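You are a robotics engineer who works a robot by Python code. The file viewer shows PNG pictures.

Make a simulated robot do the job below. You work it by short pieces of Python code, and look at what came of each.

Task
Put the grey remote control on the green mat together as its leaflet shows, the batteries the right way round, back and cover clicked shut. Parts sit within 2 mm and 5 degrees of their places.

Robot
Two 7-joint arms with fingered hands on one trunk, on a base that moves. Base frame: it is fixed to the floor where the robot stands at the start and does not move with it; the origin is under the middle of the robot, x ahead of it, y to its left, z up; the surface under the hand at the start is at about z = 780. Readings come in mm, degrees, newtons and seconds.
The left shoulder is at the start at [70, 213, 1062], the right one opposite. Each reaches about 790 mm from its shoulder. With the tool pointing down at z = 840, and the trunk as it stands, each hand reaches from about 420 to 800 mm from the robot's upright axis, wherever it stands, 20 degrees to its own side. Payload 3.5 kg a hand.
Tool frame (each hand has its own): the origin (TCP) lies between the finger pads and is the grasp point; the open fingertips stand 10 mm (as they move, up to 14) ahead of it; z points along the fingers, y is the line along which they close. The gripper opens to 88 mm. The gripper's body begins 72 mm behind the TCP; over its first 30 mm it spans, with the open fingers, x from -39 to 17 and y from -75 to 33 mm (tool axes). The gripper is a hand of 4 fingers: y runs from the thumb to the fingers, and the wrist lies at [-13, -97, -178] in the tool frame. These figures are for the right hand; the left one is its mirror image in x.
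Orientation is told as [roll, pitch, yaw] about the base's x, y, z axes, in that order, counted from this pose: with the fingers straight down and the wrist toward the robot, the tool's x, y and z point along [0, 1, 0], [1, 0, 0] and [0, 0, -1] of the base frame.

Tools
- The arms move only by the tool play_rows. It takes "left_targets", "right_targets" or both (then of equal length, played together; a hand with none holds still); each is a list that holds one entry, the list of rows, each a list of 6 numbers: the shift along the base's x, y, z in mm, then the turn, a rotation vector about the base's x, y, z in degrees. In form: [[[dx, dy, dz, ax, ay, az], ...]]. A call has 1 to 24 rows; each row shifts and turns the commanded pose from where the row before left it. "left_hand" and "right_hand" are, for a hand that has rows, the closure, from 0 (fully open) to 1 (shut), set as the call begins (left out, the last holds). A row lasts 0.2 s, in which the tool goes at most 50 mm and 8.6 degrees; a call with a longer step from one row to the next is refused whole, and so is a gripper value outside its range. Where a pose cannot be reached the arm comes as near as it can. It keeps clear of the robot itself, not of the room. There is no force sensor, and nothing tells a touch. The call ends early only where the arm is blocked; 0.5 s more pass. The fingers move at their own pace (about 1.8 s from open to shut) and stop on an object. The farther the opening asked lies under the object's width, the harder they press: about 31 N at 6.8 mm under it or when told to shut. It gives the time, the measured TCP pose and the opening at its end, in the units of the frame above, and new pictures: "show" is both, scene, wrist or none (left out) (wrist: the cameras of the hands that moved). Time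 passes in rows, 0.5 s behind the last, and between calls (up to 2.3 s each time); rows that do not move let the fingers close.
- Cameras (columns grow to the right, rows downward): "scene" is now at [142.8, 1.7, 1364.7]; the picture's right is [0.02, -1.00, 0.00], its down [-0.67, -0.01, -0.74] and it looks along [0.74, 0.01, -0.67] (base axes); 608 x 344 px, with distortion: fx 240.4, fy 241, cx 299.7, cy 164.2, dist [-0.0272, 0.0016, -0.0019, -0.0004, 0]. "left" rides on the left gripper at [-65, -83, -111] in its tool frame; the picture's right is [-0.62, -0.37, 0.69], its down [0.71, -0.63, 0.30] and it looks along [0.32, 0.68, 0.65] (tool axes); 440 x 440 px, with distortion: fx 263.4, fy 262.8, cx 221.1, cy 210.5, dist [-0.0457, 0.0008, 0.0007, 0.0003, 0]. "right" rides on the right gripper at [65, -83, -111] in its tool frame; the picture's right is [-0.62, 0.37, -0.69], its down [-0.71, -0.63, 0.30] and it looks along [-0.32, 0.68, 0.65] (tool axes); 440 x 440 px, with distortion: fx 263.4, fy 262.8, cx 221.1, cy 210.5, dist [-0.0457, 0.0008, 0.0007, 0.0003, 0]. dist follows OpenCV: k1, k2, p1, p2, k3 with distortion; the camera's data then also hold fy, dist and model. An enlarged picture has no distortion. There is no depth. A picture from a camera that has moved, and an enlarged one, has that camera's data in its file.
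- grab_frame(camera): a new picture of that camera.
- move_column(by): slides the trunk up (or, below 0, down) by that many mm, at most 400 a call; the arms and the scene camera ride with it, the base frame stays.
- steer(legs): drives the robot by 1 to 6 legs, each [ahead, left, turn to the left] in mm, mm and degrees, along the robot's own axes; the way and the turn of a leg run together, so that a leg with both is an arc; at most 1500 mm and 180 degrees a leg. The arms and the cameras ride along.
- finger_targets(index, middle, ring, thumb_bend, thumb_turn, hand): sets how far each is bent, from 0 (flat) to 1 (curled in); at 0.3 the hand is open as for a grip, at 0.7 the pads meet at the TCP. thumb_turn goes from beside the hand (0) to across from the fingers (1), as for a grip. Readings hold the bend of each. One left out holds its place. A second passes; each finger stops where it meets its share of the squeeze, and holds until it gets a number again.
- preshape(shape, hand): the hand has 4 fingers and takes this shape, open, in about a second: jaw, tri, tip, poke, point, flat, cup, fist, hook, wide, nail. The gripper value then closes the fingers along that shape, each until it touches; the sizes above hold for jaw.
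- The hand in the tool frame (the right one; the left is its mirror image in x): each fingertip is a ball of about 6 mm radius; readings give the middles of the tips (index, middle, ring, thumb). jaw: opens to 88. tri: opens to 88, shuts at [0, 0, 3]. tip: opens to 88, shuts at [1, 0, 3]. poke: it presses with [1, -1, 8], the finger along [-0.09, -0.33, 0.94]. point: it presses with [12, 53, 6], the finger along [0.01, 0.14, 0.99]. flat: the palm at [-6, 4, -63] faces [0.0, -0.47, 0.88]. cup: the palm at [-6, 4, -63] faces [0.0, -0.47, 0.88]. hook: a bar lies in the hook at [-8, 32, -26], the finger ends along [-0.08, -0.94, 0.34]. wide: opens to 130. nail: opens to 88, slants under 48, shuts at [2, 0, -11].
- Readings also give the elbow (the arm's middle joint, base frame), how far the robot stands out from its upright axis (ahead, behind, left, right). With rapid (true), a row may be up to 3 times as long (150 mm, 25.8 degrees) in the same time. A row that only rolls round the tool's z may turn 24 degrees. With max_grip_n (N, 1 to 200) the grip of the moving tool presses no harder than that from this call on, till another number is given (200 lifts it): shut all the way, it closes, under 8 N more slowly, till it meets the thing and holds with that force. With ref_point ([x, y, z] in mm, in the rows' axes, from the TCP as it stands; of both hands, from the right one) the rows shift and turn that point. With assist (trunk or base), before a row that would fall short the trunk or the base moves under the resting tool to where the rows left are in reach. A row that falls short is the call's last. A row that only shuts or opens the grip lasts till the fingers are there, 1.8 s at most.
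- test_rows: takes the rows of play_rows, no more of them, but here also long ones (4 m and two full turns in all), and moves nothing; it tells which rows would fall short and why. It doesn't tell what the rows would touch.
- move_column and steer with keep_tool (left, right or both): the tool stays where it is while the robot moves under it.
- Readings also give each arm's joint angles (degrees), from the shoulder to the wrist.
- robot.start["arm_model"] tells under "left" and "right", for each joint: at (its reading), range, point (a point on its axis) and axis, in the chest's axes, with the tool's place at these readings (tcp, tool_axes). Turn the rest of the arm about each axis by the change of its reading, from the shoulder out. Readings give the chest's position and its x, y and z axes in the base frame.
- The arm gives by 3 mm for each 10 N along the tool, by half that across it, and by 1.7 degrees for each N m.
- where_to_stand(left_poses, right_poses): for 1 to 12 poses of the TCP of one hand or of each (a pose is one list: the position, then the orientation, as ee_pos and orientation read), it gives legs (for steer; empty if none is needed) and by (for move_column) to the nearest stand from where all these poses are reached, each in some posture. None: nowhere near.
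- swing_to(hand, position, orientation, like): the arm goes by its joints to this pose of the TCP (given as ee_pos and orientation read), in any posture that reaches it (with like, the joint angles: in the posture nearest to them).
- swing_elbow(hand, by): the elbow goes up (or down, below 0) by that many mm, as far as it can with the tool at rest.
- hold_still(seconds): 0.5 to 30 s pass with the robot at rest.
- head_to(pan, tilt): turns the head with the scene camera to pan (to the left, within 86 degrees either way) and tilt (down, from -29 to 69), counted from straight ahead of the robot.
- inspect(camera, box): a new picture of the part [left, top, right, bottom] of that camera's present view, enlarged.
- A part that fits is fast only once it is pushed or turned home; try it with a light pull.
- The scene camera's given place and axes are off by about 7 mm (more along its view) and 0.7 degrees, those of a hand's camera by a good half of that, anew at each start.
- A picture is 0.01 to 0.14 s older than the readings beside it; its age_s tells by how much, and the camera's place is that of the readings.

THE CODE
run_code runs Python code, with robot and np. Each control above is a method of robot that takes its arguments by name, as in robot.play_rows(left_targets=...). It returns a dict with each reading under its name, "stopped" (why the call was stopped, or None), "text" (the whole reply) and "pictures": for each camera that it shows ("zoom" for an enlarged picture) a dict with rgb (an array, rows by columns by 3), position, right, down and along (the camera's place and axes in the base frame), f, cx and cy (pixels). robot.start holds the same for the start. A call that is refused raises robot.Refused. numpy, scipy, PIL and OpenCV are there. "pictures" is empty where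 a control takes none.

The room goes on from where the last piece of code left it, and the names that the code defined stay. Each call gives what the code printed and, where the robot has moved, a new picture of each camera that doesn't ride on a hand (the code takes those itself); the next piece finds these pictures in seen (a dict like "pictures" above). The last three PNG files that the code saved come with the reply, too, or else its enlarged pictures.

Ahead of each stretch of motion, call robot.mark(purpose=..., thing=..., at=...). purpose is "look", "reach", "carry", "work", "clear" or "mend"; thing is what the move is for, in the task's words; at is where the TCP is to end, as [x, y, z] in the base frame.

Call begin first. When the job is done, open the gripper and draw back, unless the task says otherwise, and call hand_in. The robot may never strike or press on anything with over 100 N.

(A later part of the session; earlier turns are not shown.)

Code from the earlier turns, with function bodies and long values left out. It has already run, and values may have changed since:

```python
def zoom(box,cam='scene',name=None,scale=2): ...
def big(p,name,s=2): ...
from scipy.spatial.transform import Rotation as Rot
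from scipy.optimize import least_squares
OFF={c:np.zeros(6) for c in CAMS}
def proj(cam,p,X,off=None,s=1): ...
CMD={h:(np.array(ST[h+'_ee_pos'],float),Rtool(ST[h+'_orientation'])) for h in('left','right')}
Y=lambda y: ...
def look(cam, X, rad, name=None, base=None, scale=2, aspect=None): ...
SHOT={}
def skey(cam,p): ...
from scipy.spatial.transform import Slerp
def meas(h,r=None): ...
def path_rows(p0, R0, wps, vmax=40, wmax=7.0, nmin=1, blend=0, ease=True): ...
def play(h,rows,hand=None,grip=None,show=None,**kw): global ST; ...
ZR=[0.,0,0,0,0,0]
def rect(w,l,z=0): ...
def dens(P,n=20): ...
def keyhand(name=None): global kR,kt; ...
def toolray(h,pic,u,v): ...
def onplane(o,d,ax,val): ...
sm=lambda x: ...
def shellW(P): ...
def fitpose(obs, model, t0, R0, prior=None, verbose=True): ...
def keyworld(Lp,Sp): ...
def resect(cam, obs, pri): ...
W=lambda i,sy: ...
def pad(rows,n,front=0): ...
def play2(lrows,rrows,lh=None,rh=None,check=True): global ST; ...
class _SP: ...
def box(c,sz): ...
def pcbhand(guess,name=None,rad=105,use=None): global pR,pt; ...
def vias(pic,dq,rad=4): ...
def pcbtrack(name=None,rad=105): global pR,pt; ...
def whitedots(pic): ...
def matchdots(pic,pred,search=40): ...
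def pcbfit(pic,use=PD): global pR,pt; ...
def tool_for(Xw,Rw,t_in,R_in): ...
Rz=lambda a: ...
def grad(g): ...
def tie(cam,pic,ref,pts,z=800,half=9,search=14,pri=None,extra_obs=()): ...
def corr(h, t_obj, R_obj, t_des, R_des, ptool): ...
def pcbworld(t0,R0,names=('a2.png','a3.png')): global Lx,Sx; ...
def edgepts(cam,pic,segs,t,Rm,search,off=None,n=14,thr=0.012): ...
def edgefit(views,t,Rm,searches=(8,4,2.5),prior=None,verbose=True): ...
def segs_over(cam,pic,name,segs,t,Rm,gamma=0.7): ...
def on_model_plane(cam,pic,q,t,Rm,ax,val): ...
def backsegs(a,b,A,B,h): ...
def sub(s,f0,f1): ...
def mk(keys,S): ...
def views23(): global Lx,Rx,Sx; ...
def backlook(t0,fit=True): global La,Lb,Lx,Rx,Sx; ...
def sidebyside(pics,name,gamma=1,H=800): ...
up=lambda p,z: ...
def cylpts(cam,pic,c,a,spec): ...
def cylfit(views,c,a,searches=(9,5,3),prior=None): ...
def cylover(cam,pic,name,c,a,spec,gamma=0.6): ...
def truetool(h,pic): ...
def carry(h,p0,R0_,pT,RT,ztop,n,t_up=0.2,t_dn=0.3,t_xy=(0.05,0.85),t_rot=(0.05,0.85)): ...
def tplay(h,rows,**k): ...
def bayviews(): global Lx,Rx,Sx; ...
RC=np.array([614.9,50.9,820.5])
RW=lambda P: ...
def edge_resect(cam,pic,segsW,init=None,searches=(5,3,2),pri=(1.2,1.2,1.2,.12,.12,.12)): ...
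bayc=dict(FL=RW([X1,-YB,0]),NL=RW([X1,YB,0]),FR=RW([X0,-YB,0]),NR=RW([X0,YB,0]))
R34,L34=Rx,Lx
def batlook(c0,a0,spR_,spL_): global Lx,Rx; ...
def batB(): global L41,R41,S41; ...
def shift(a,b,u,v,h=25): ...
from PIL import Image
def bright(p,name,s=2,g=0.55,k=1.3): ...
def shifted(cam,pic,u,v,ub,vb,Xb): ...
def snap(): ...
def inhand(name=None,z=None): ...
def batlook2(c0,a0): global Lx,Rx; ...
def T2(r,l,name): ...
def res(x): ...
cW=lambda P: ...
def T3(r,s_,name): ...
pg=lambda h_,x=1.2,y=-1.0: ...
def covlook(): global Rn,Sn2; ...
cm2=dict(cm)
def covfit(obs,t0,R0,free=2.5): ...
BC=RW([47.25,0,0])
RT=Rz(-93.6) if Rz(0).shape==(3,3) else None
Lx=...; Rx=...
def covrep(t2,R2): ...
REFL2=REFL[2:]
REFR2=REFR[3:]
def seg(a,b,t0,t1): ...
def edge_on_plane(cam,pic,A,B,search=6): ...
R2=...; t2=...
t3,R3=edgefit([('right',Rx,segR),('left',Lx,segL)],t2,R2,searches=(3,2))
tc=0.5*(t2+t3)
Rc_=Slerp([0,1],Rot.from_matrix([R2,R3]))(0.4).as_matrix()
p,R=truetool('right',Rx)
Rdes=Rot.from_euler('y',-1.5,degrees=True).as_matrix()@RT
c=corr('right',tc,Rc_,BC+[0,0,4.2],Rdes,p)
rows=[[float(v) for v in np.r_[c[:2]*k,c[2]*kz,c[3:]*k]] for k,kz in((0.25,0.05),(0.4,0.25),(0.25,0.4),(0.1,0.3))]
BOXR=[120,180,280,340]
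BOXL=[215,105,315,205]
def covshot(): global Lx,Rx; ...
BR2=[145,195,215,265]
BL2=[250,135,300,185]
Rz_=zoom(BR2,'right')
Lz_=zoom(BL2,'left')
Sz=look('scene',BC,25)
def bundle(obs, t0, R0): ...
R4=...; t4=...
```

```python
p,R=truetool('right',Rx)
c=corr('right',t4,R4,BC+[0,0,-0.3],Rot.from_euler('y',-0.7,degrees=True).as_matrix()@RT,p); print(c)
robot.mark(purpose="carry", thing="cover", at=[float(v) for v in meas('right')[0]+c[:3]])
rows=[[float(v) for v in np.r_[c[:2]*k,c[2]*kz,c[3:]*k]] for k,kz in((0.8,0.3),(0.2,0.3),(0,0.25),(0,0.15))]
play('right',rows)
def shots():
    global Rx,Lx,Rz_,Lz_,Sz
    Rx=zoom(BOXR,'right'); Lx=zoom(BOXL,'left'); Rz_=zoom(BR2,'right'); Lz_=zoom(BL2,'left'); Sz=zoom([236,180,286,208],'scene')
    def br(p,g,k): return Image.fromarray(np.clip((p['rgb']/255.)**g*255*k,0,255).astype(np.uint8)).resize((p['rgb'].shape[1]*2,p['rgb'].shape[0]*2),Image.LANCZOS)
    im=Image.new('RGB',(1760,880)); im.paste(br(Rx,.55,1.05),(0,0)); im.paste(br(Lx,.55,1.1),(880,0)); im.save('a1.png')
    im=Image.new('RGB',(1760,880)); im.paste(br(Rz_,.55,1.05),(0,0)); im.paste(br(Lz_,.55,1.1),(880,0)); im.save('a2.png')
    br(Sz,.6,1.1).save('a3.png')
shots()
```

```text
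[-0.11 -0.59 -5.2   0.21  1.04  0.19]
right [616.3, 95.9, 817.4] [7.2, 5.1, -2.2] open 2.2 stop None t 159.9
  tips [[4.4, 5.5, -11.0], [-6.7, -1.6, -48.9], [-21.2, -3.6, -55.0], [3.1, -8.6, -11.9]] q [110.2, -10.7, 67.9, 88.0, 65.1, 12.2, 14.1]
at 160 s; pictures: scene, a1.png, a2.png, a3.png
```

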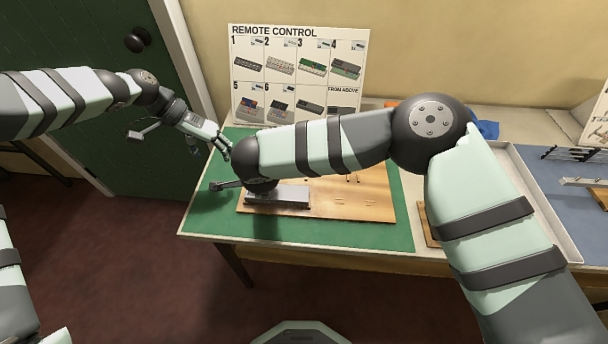

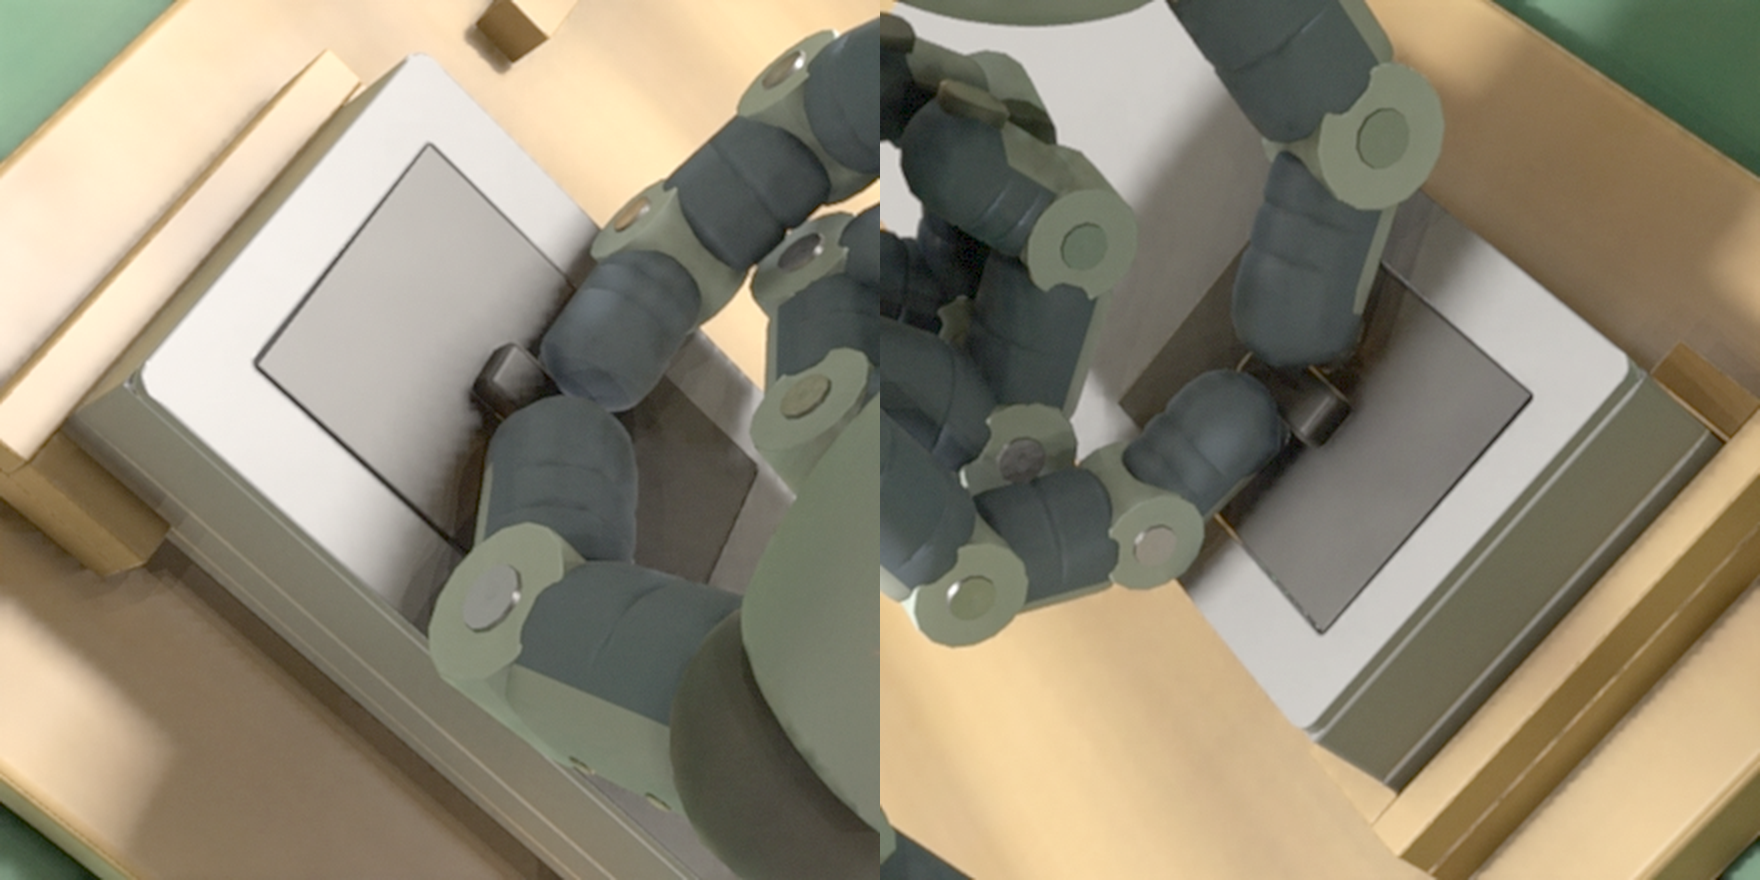

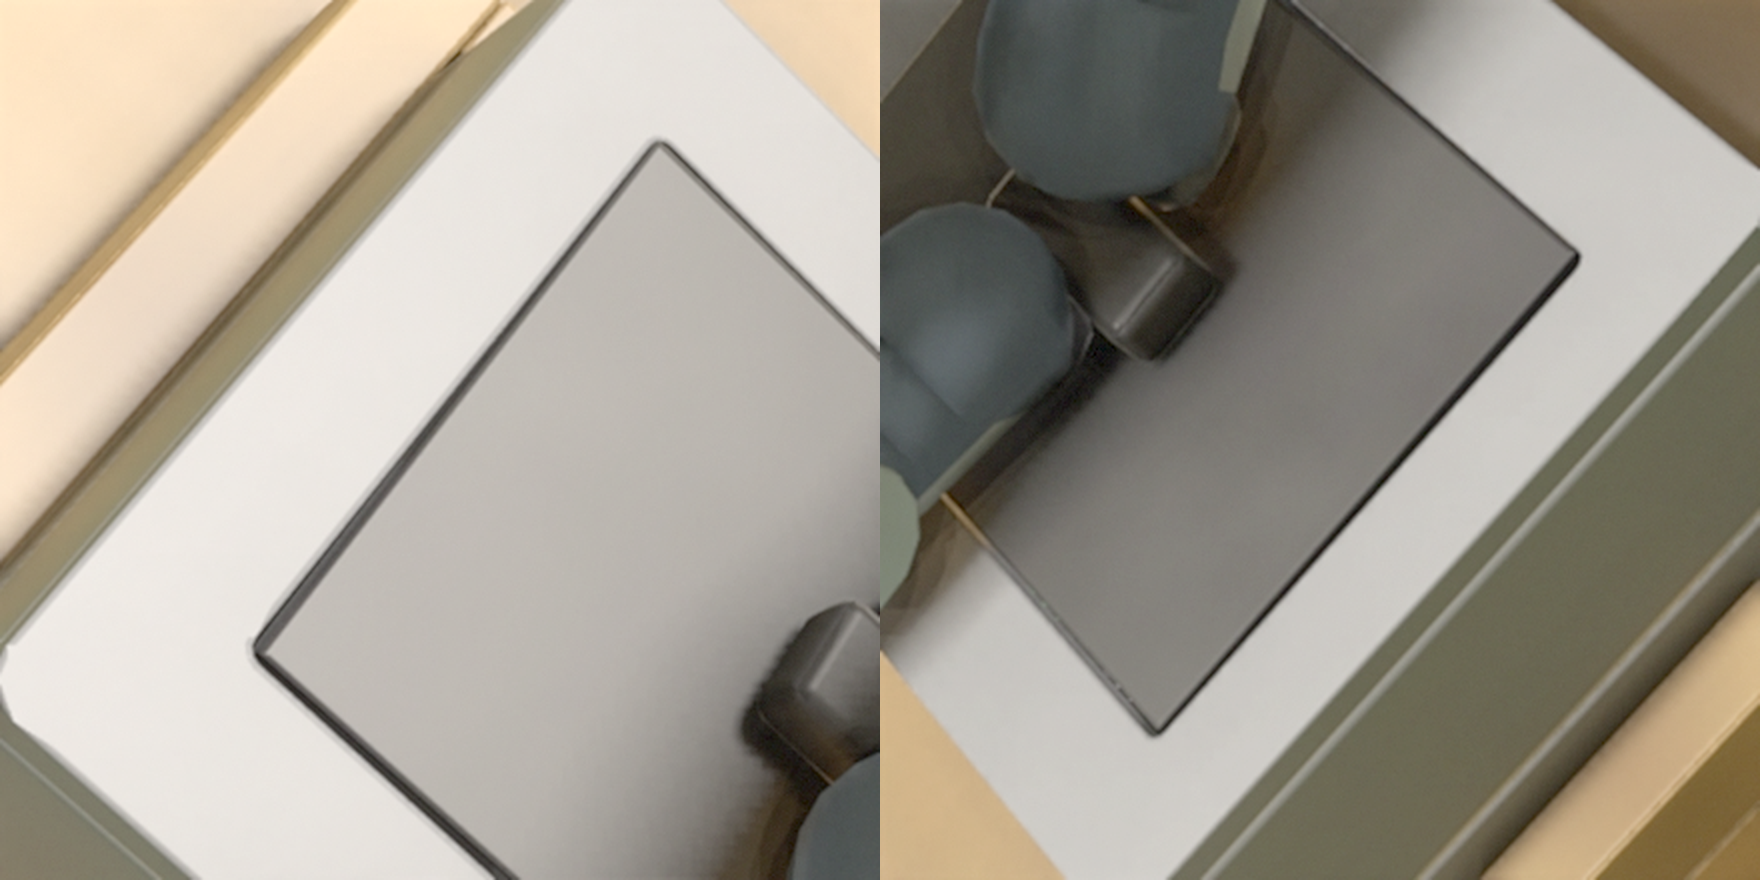

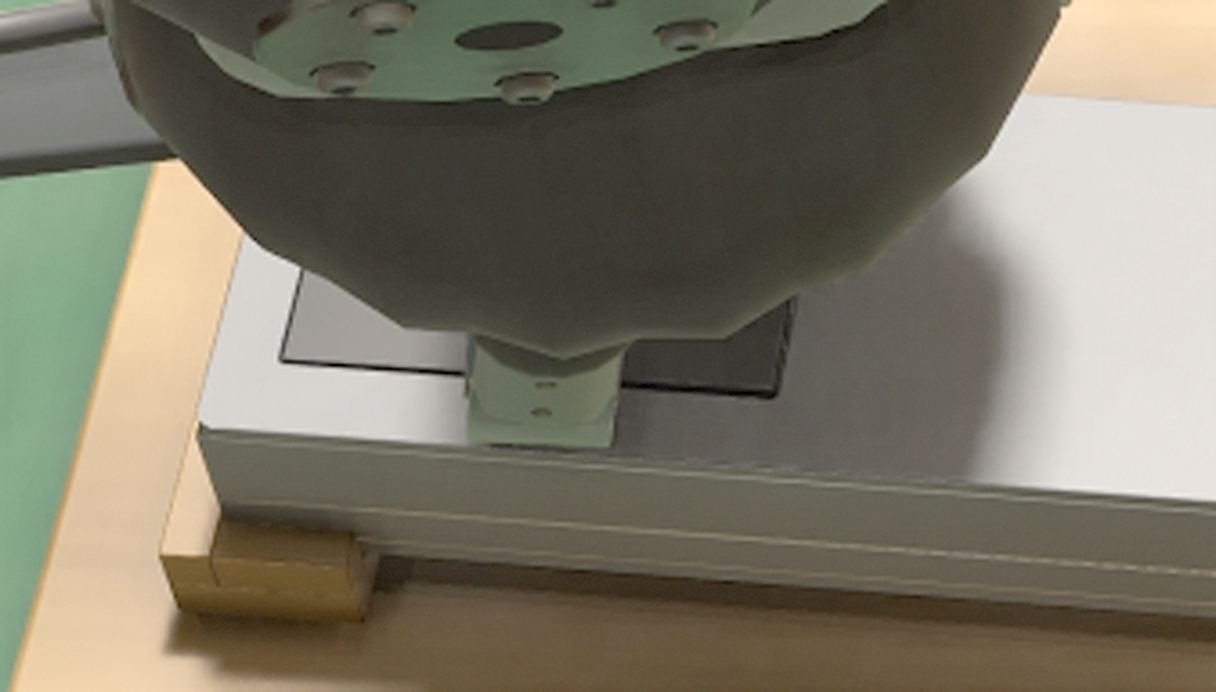

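```python
p,R=meas('right'); Pseat=(p.copy(),R.copy()); Cseat=CMD['right']
piv=p+R@np.array([3.4,-1.0,-3.5]); rv=np.array([-2.0,-4.0,0]); dR=Rot.from_rotvec(rv,degrees=True).as_matrix()
dp=piv+dR@(p-piv)-p; print(dp)
robot.mark(purpose="work", thing="cover", at=[float(v) for v in p+[0,0,-5]])
rows=[[0,0,-1.5,0,0,0]]+[[float(v) for v in np.r_[dp*0.5+[0,0,-1.75],rv*0.5]] for _ in range(2)]
tplay('right',rows); print('sunk',meas('right')[0]-Pseat[0],'asked',CMD['right'][0]-Cseat[0])
shots()
```

```text
[ 0.27 -0.14  0.15]
right [616.0, 96.4, 816.8] [5.8, 0.6, -2.4] open 3.8 stop None t 160.9
  tips [[2.5, 6.1, -11.2], [-6.7, -1.6, -48.9], [-21.2, -3.6, -55.0], [1.7, -9.2, -11.8]] q [110.7, -13.2, 66.6, 88.8, 66.8, 15.9, 16.9]
sunk [-0.3  0.5 -0.6] asked [ 0.27 -0.14 -4.85]
at 161 s; pictures: scene, a1.png, a2.png, a3.png
```

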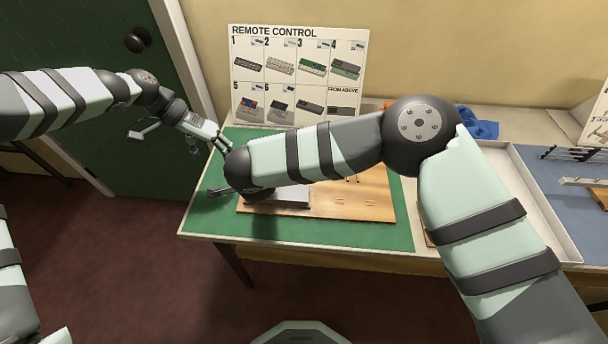

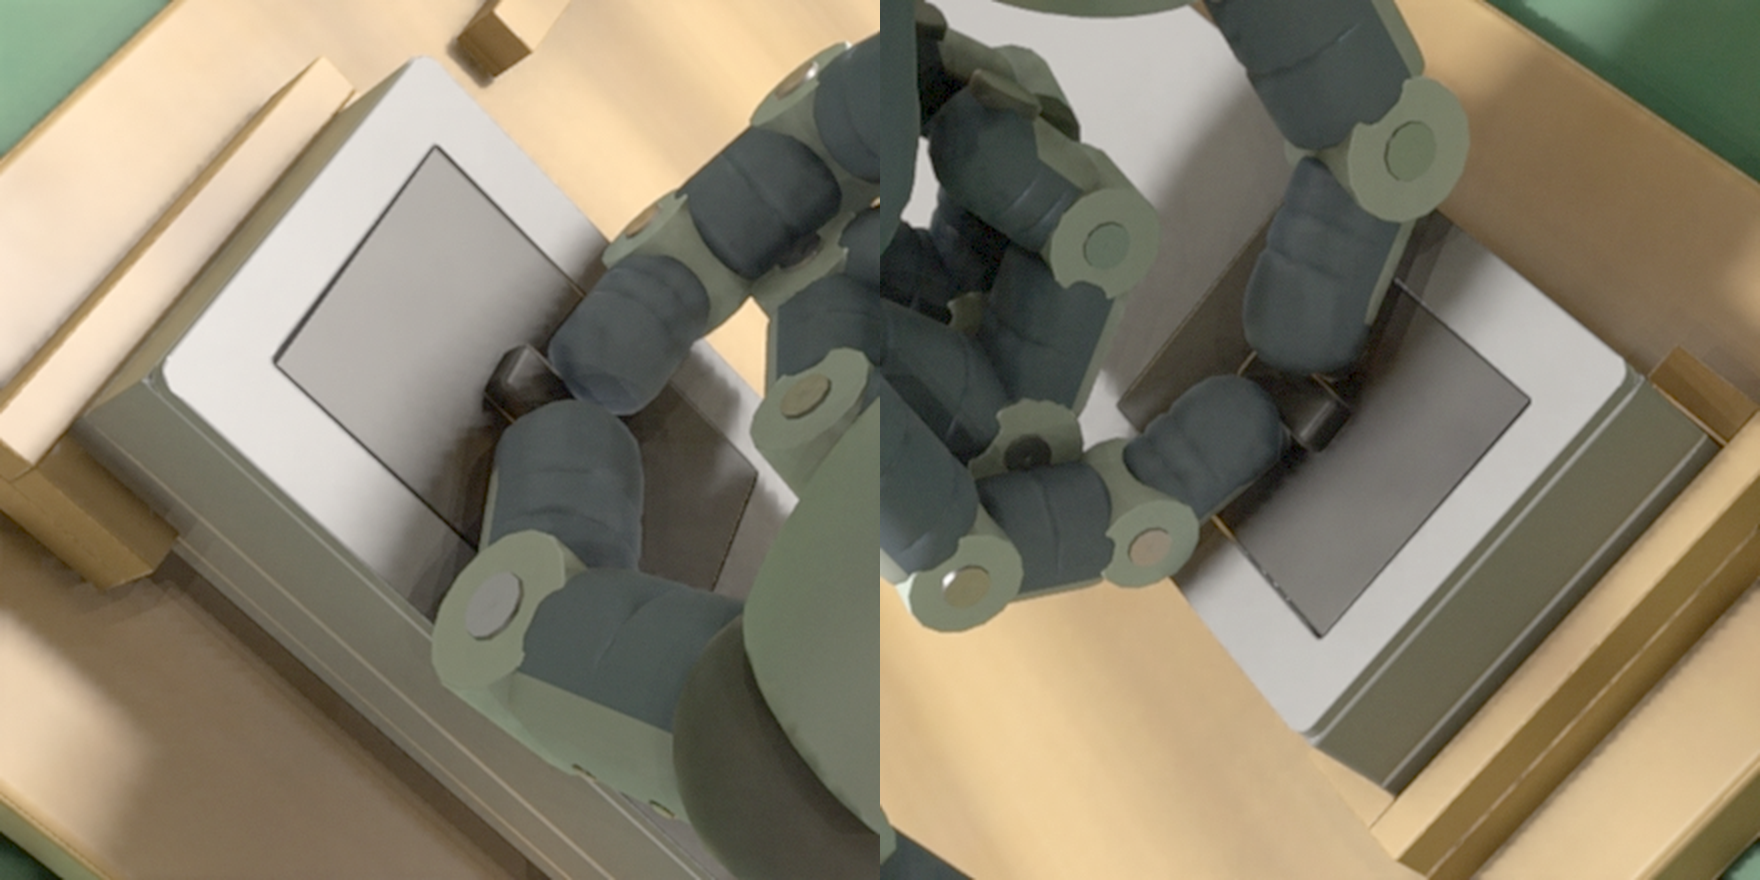

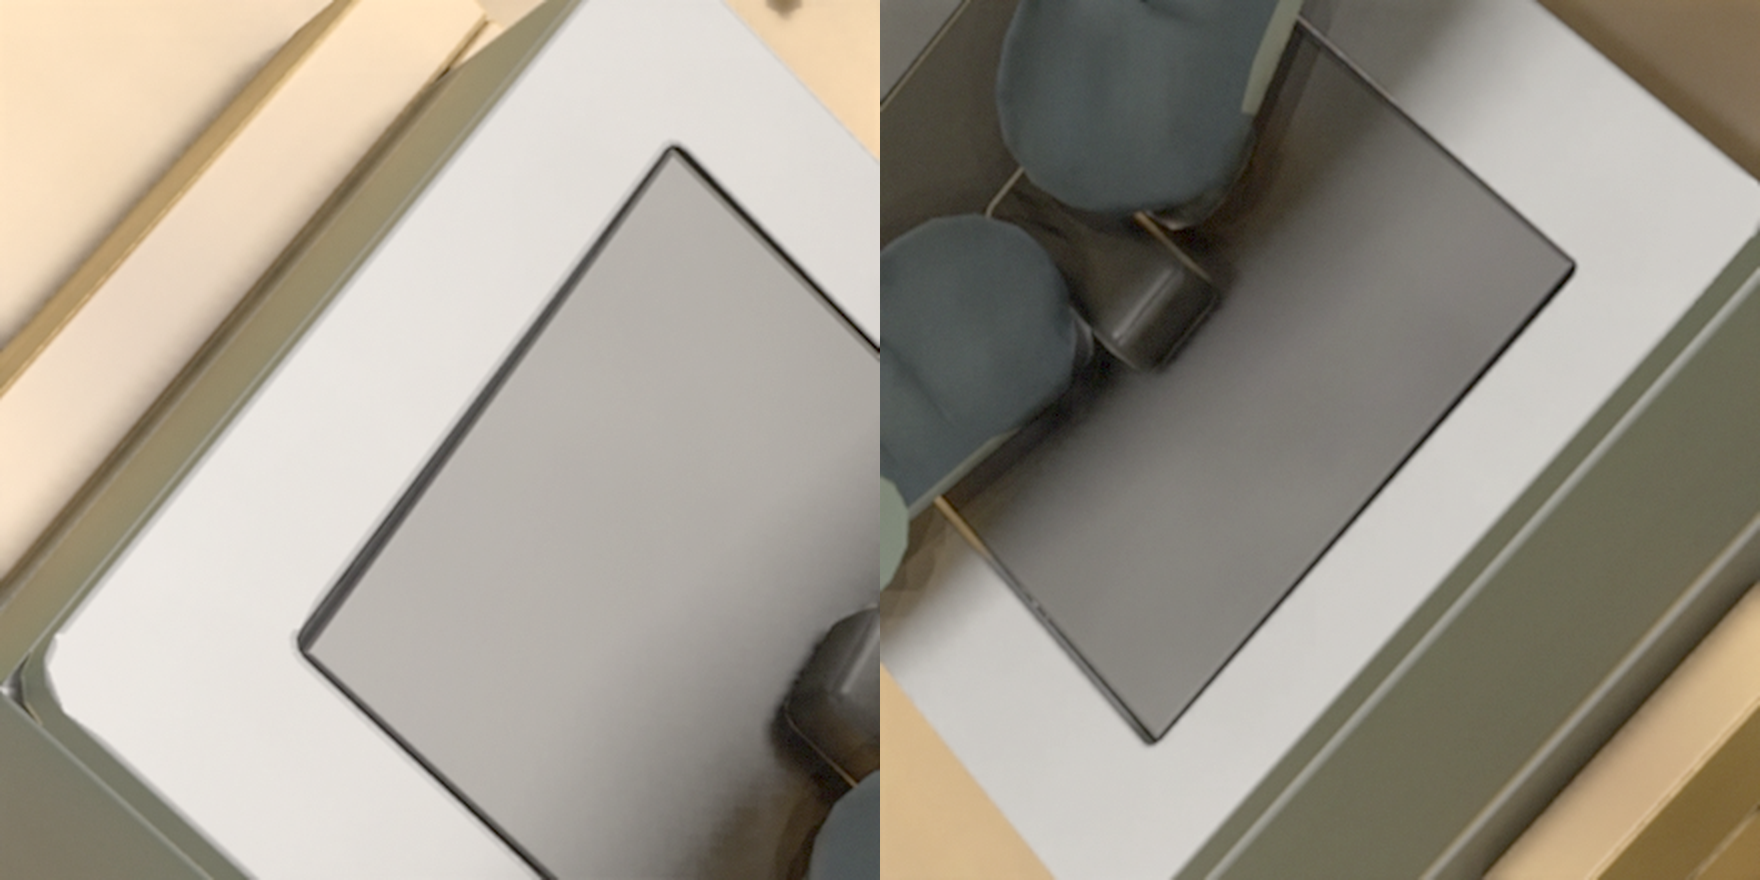

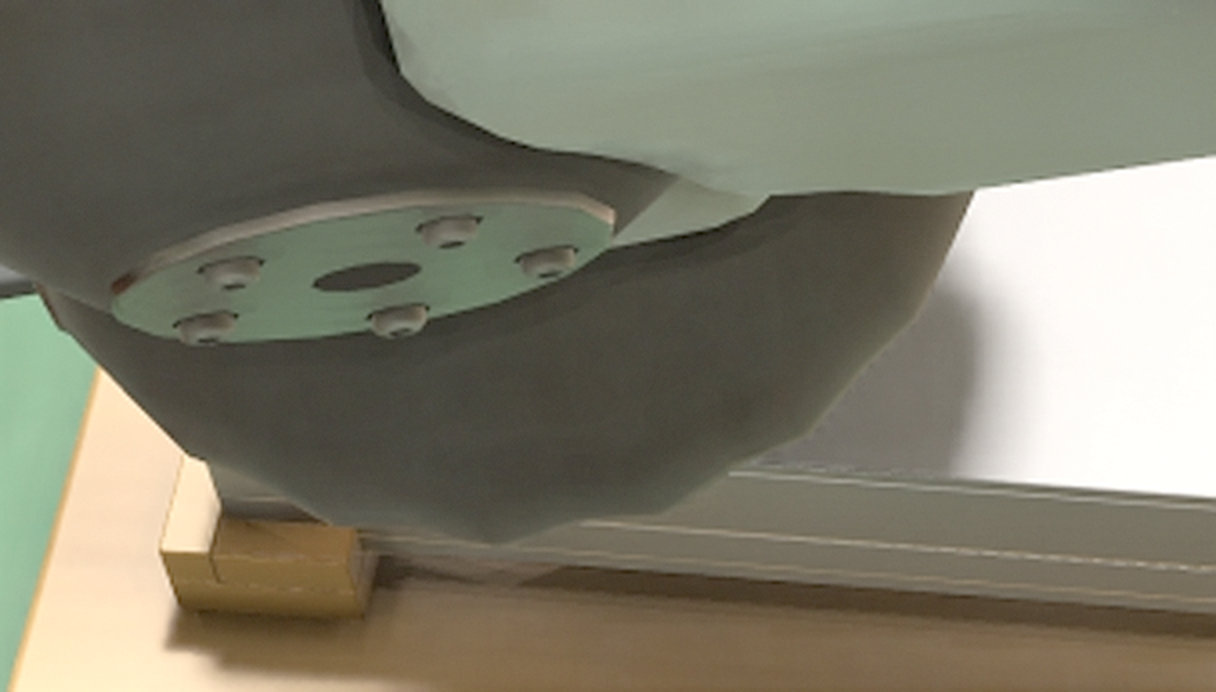

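```python
robot.mark(purpose="work", thing="cover", at=[616,96,812])
play('right',[[0,0,-2,0,0,0],[0,0,-2,0,0,0]]); print('sunk',meas('right')[0]-Pseat[0],'asked',CMD['right'][0]-Cseat[0])
Lp0=zoom(BOXL,'left'); Rp0=zoom(BOXR,'right')
robot.mark(purpose="work", thing="cover", at=[616,96,820])
play('right',[[0,0,4,0,0,0],[0,0,3.5,0,0,0],[0,0,2.2,0,0,0],[0,0,1.8,0,0,0]]); print('rose',meas('right')[0]-Pseat[0],'asked',CMD['right'][0]-Cseat[0])
shots()
```

```text
right [617.0, 97.3, 816.0] [5.8, 0.2, -2.5] open 4.4 stop None t 161.6
  tips [[2.5, 6.1, -11.2], [-6.7, -1.6, -48.9], [-21.2, -3.6, -55.0], [1.7, -9.2, -11.8]] q [110.6, -13.4, 66.4, 88.8, 66.8, 16.3, 17.2]
sunk [ 0.7  1.4 -1.4] asked [ 0.27 -0.14 -8.85]
right [616.1, 96.1, 819.1] [5.3, 0.7, -2.5] open 1.1 stop None t 162.7
  tips [[2.7, 6.1, -9.6], [-6.7, -1.6, -48.9], [-21.2, -3.6, -55.0], [1.7, -8.8, -10.9]] q [111.4, -13.1, 66.9, 89.4, 67.3, 15.5, 17.3]
rose [-0.2  0.2  1.7] asked [ 0.27 -0.14  2.65]
at 163 s; pictures: scene, a1.png, a2.png, a3.png
```

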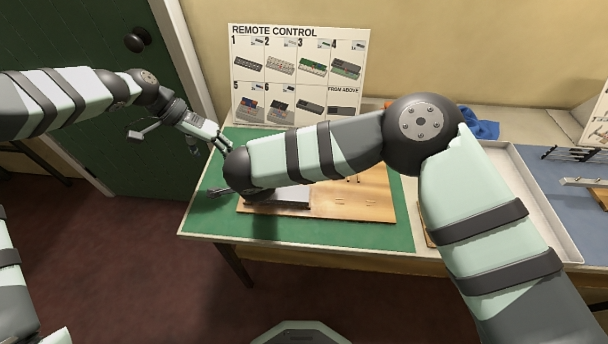

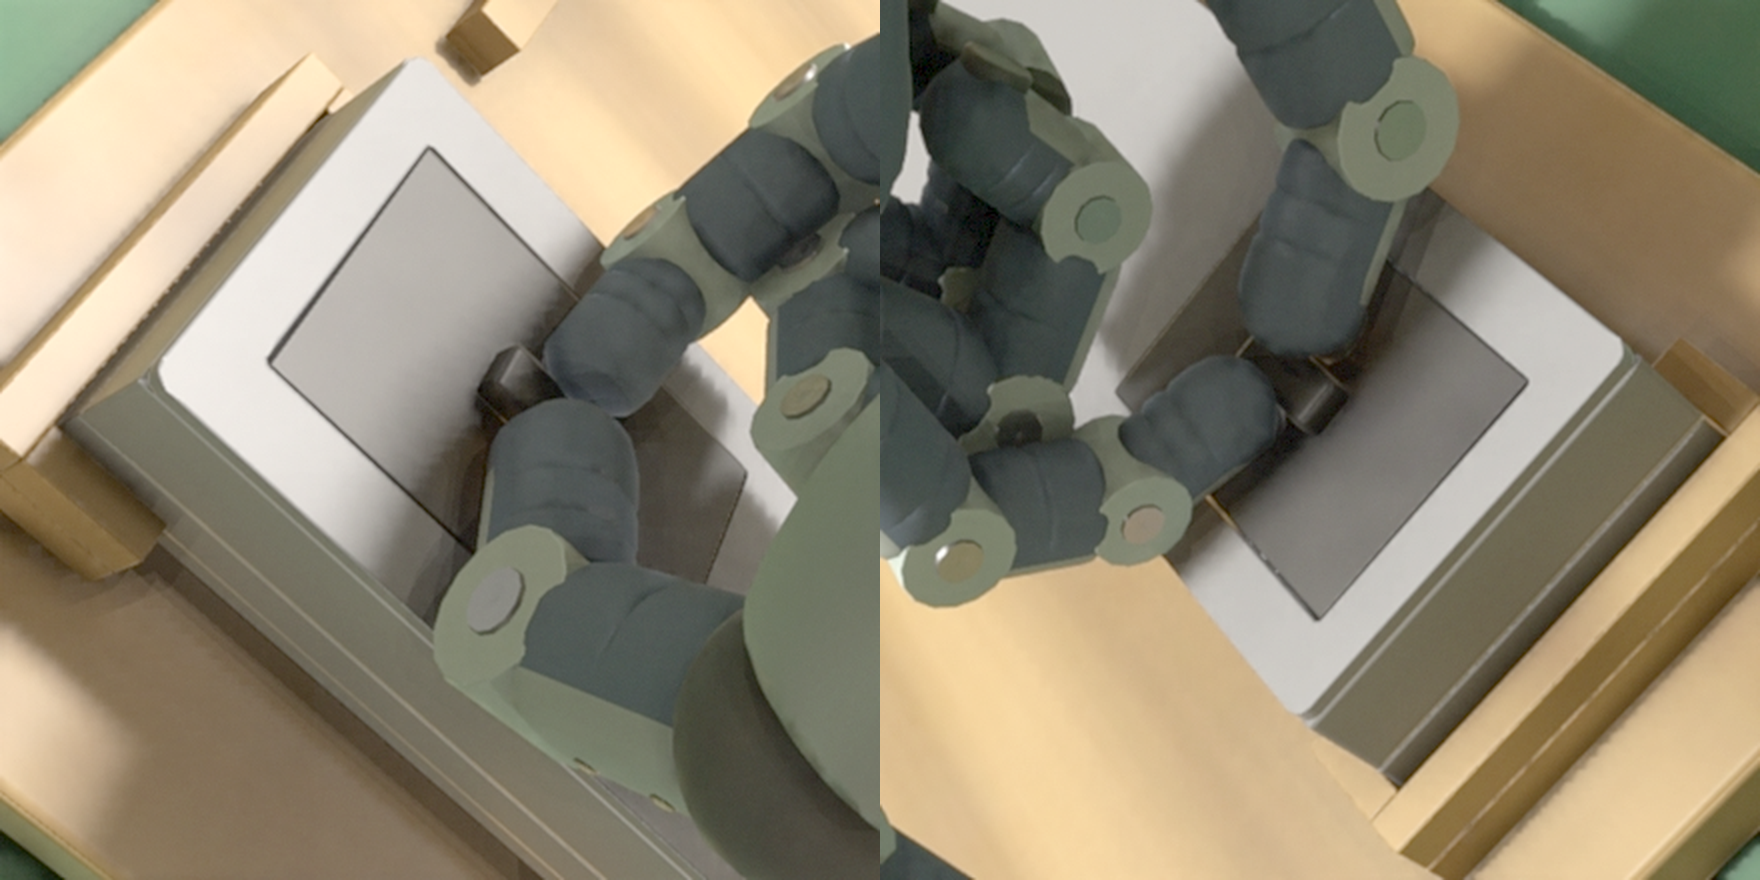

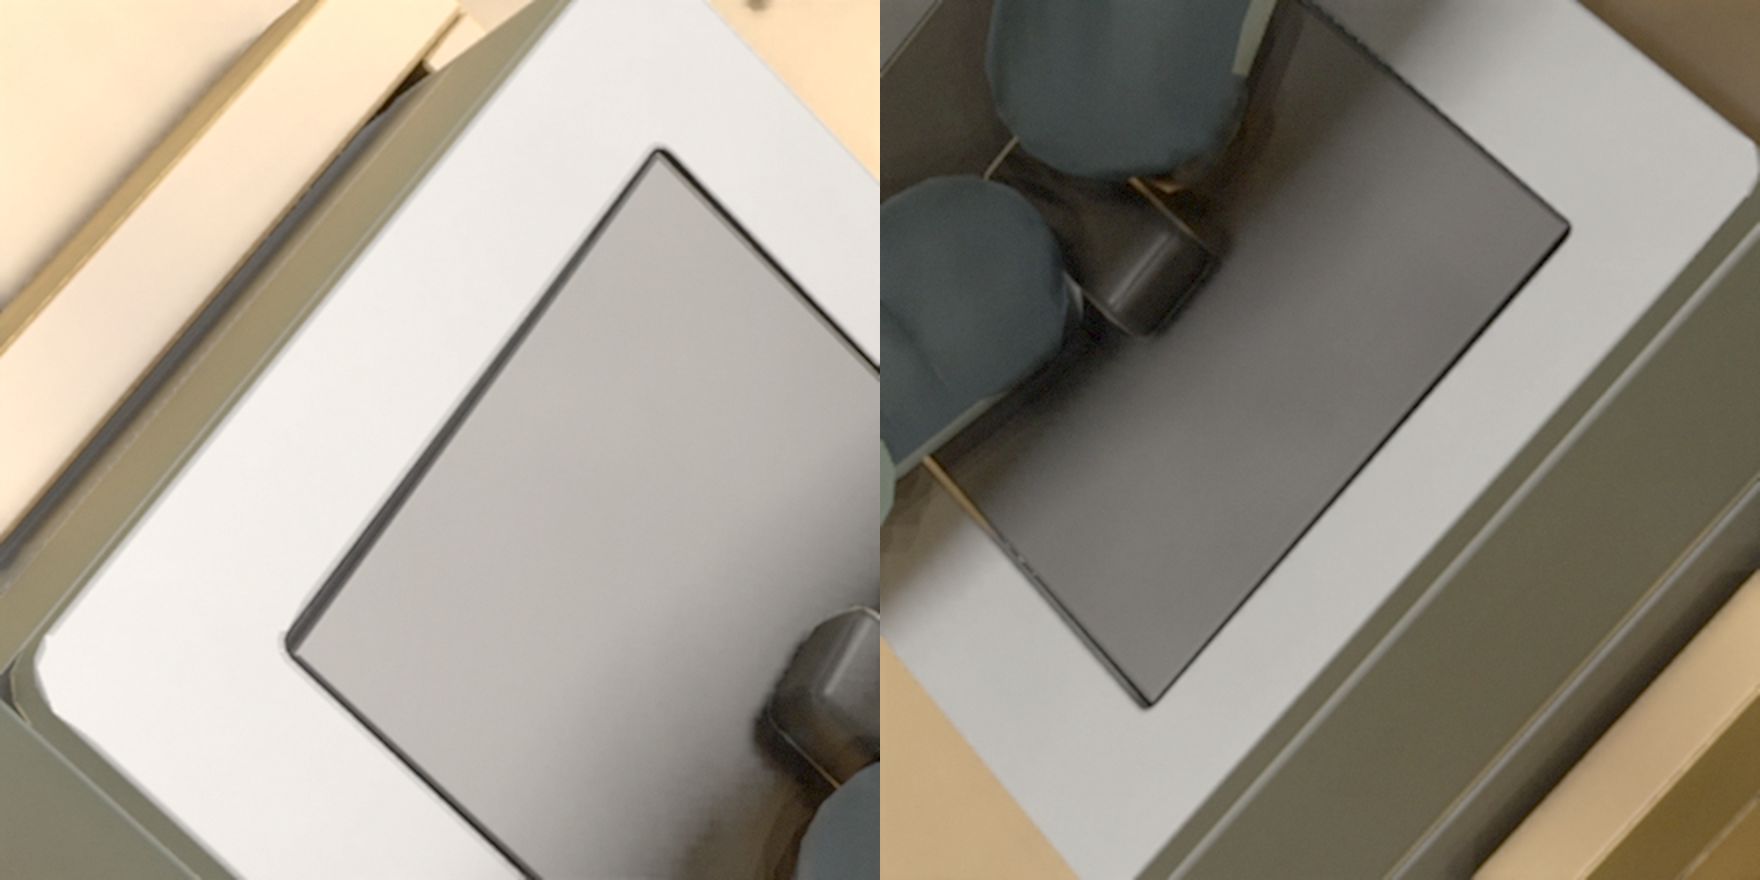

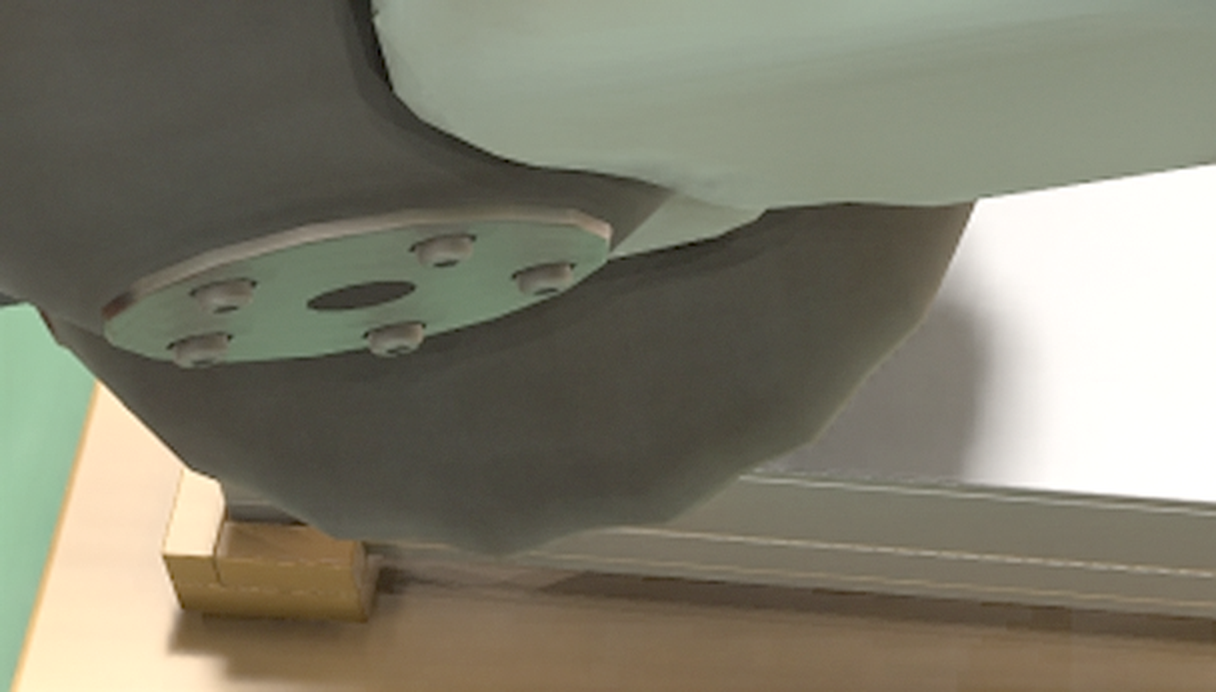

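```python
robot.mark(purpose="work", thing="cover", at=[616,96,817])
play('right',[[0,0,-1.6,0,0,0],[0,0,-1.0,0,0,0]])
robot.mark(purpose="clear", thing="cover", at=[616,96,817.5])
play('right',[ZR],hand=0.8,grip=200)
shots()
```

```text
right [615.9, 94.7, 817.6] [5.4, 0.6, -2.4] open 1.1 stop None t 163.3
  tips [[2.7, 6.1, -9.6], [-6.7, -1.6, -48.9], [-21.2, -3.6, -55.0], [1.7, -8.8, -10.9]] q [111.2, -13.2, 66.7, 89.4, 67.1, 15.7, 17.4]
right [616.4, 93.8, 817.1] [5.4, 0.6, -2.4] open 21.2 stop None t 164.8
  tips [[1.9, 14.8, -11.3], [-6.7, -4.1, -40.0], [-21.2, -5.9, -46.7], [1.0, -17.8, -11.8]] q [111.1, -13.2, 66.6, 89.4, 67.0, 15.7, 17.4]
at 165 s; pictures: scene, a1.png, a2.png, a3.png
```

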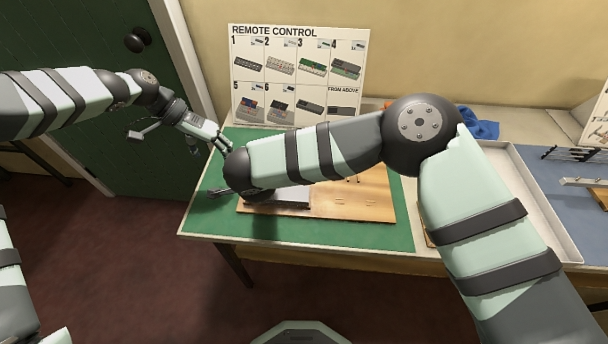

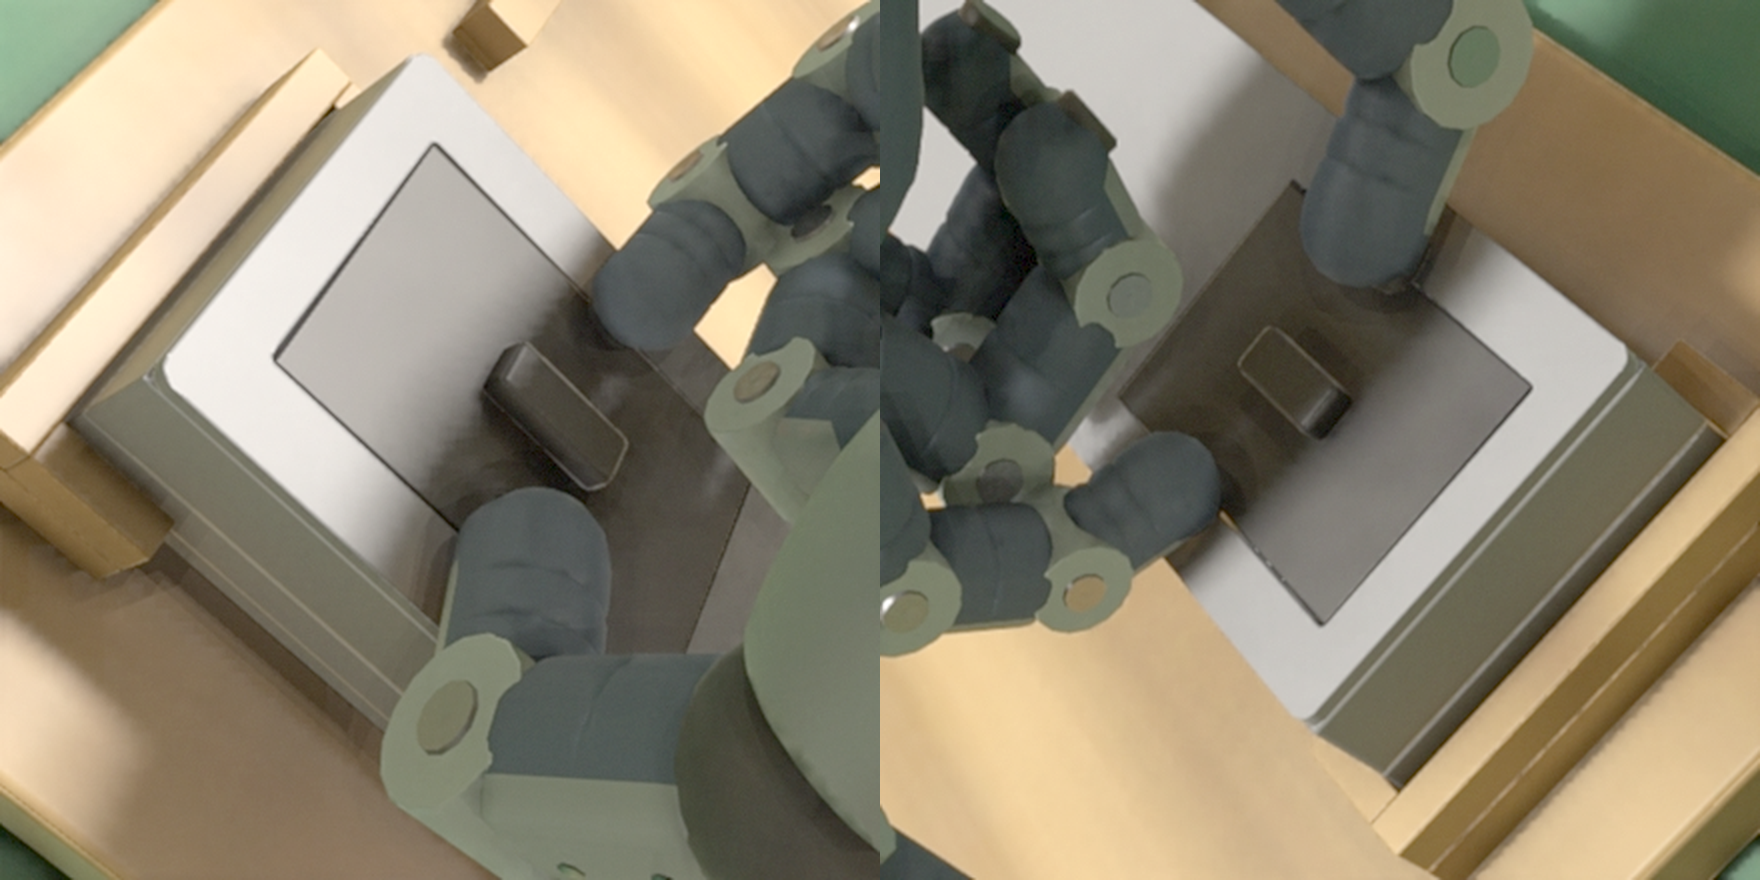

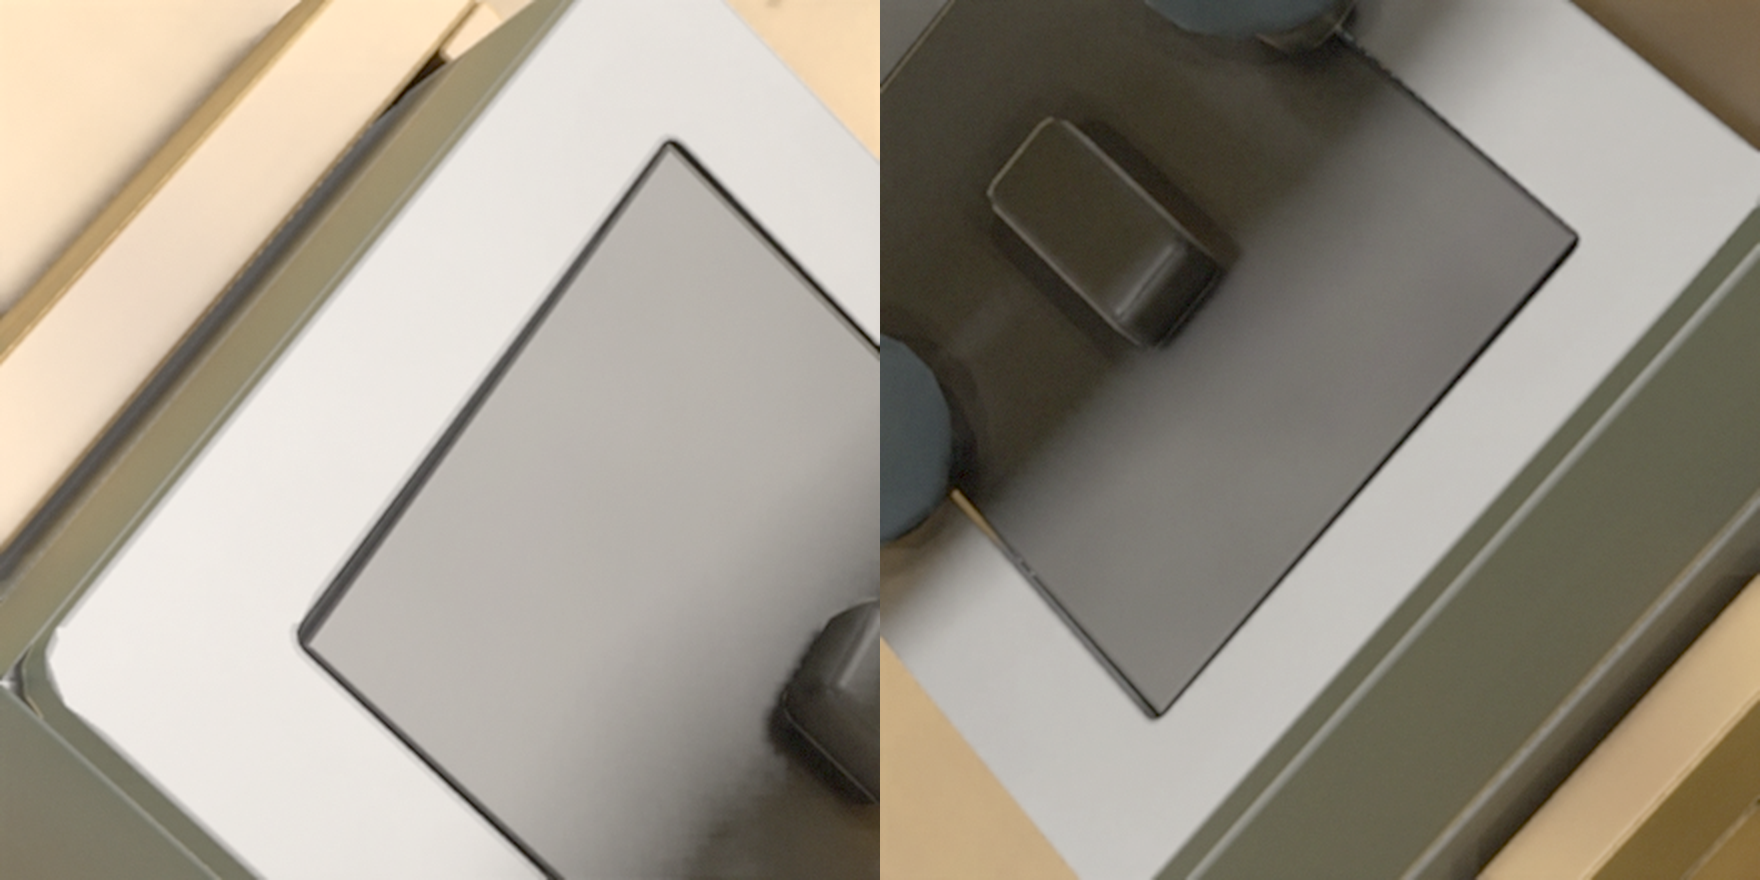

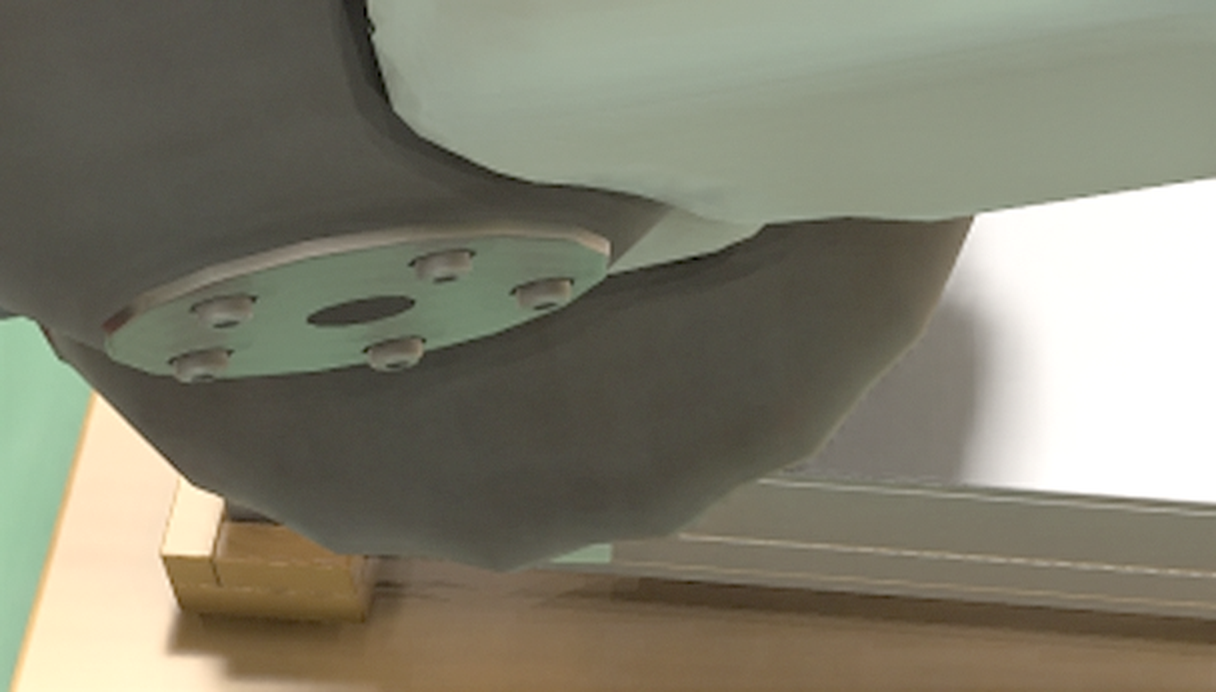

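```python
p0,R0=meas('right'); pl,Rl=meas('left')
rr=path_rows(p0,R0,[(p0+[0,-3,45],R0),([590,-40,915],Y(5)),([560,-210,965],Y(10))],vmax=38,wmax=6,blend=1)
lr=path_rows(pl,Rl,[([630,275,960],Y(-75))],nmin=len(rr)-2)
print(len(rr),len(lr),np.array(rr[:3]))
robot.mark(purpose="clear", thing="remote control", at=[560,-210,965])
CMD['left']=meas('left'); CMD['right']=meas('right')
play2(lr,rr,lh=0.0,rh=0.0)
Sf=robot.grab_frame(camera='scene')['pictures']['scene']; big(Sf,'a1.png')
z=look('scene',RC,48,base=Sf); bright(z,'a2.png',g=0.75,k=1.05); Sfz=z
z=look('scene',BC,20,base=Sf); bright(z,'a3.png',g=0.7,k=1.05)
```

```text
12 10 [[  0.    -1.1   16.5    0.    -0.     0.  ]
 [ -1.46  -8.47  21.32   0.     0.     0.  ]
 [ -4.57 -23.24  18.27  -1.19  -0.16   1.64]]
left [629.9, 273.6, 961.9] [0.1, -0.3, -75.0] open 82.1 stop None t 167.7
  tips [[-8.6, 47.9, 2.7], [7.3, 49.8, 2.7], [20.6, -5.3, -47.5], [0.1, -51.2, 1.7]] q [152.2, 41.0, 7.9, 92.2, 4.3, -56.8, -92.6]
right [559.7, -208.9, 964.5] [0.1, 0.0, 9.8] open 82.1 stop None t 167.7
  tips [[-0.1, 48.9, 1.9], [-7.3, -2.7, -39.3], [-21.8, -5.2, -46.2], [0.1, -49.9, 1.3]] q [142.9, 53.7, 65.3, 135.3, 69.2, 0.3, -18.7]
at 169 s; pictures: scene, a1.png, a2.png, a3.png
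```

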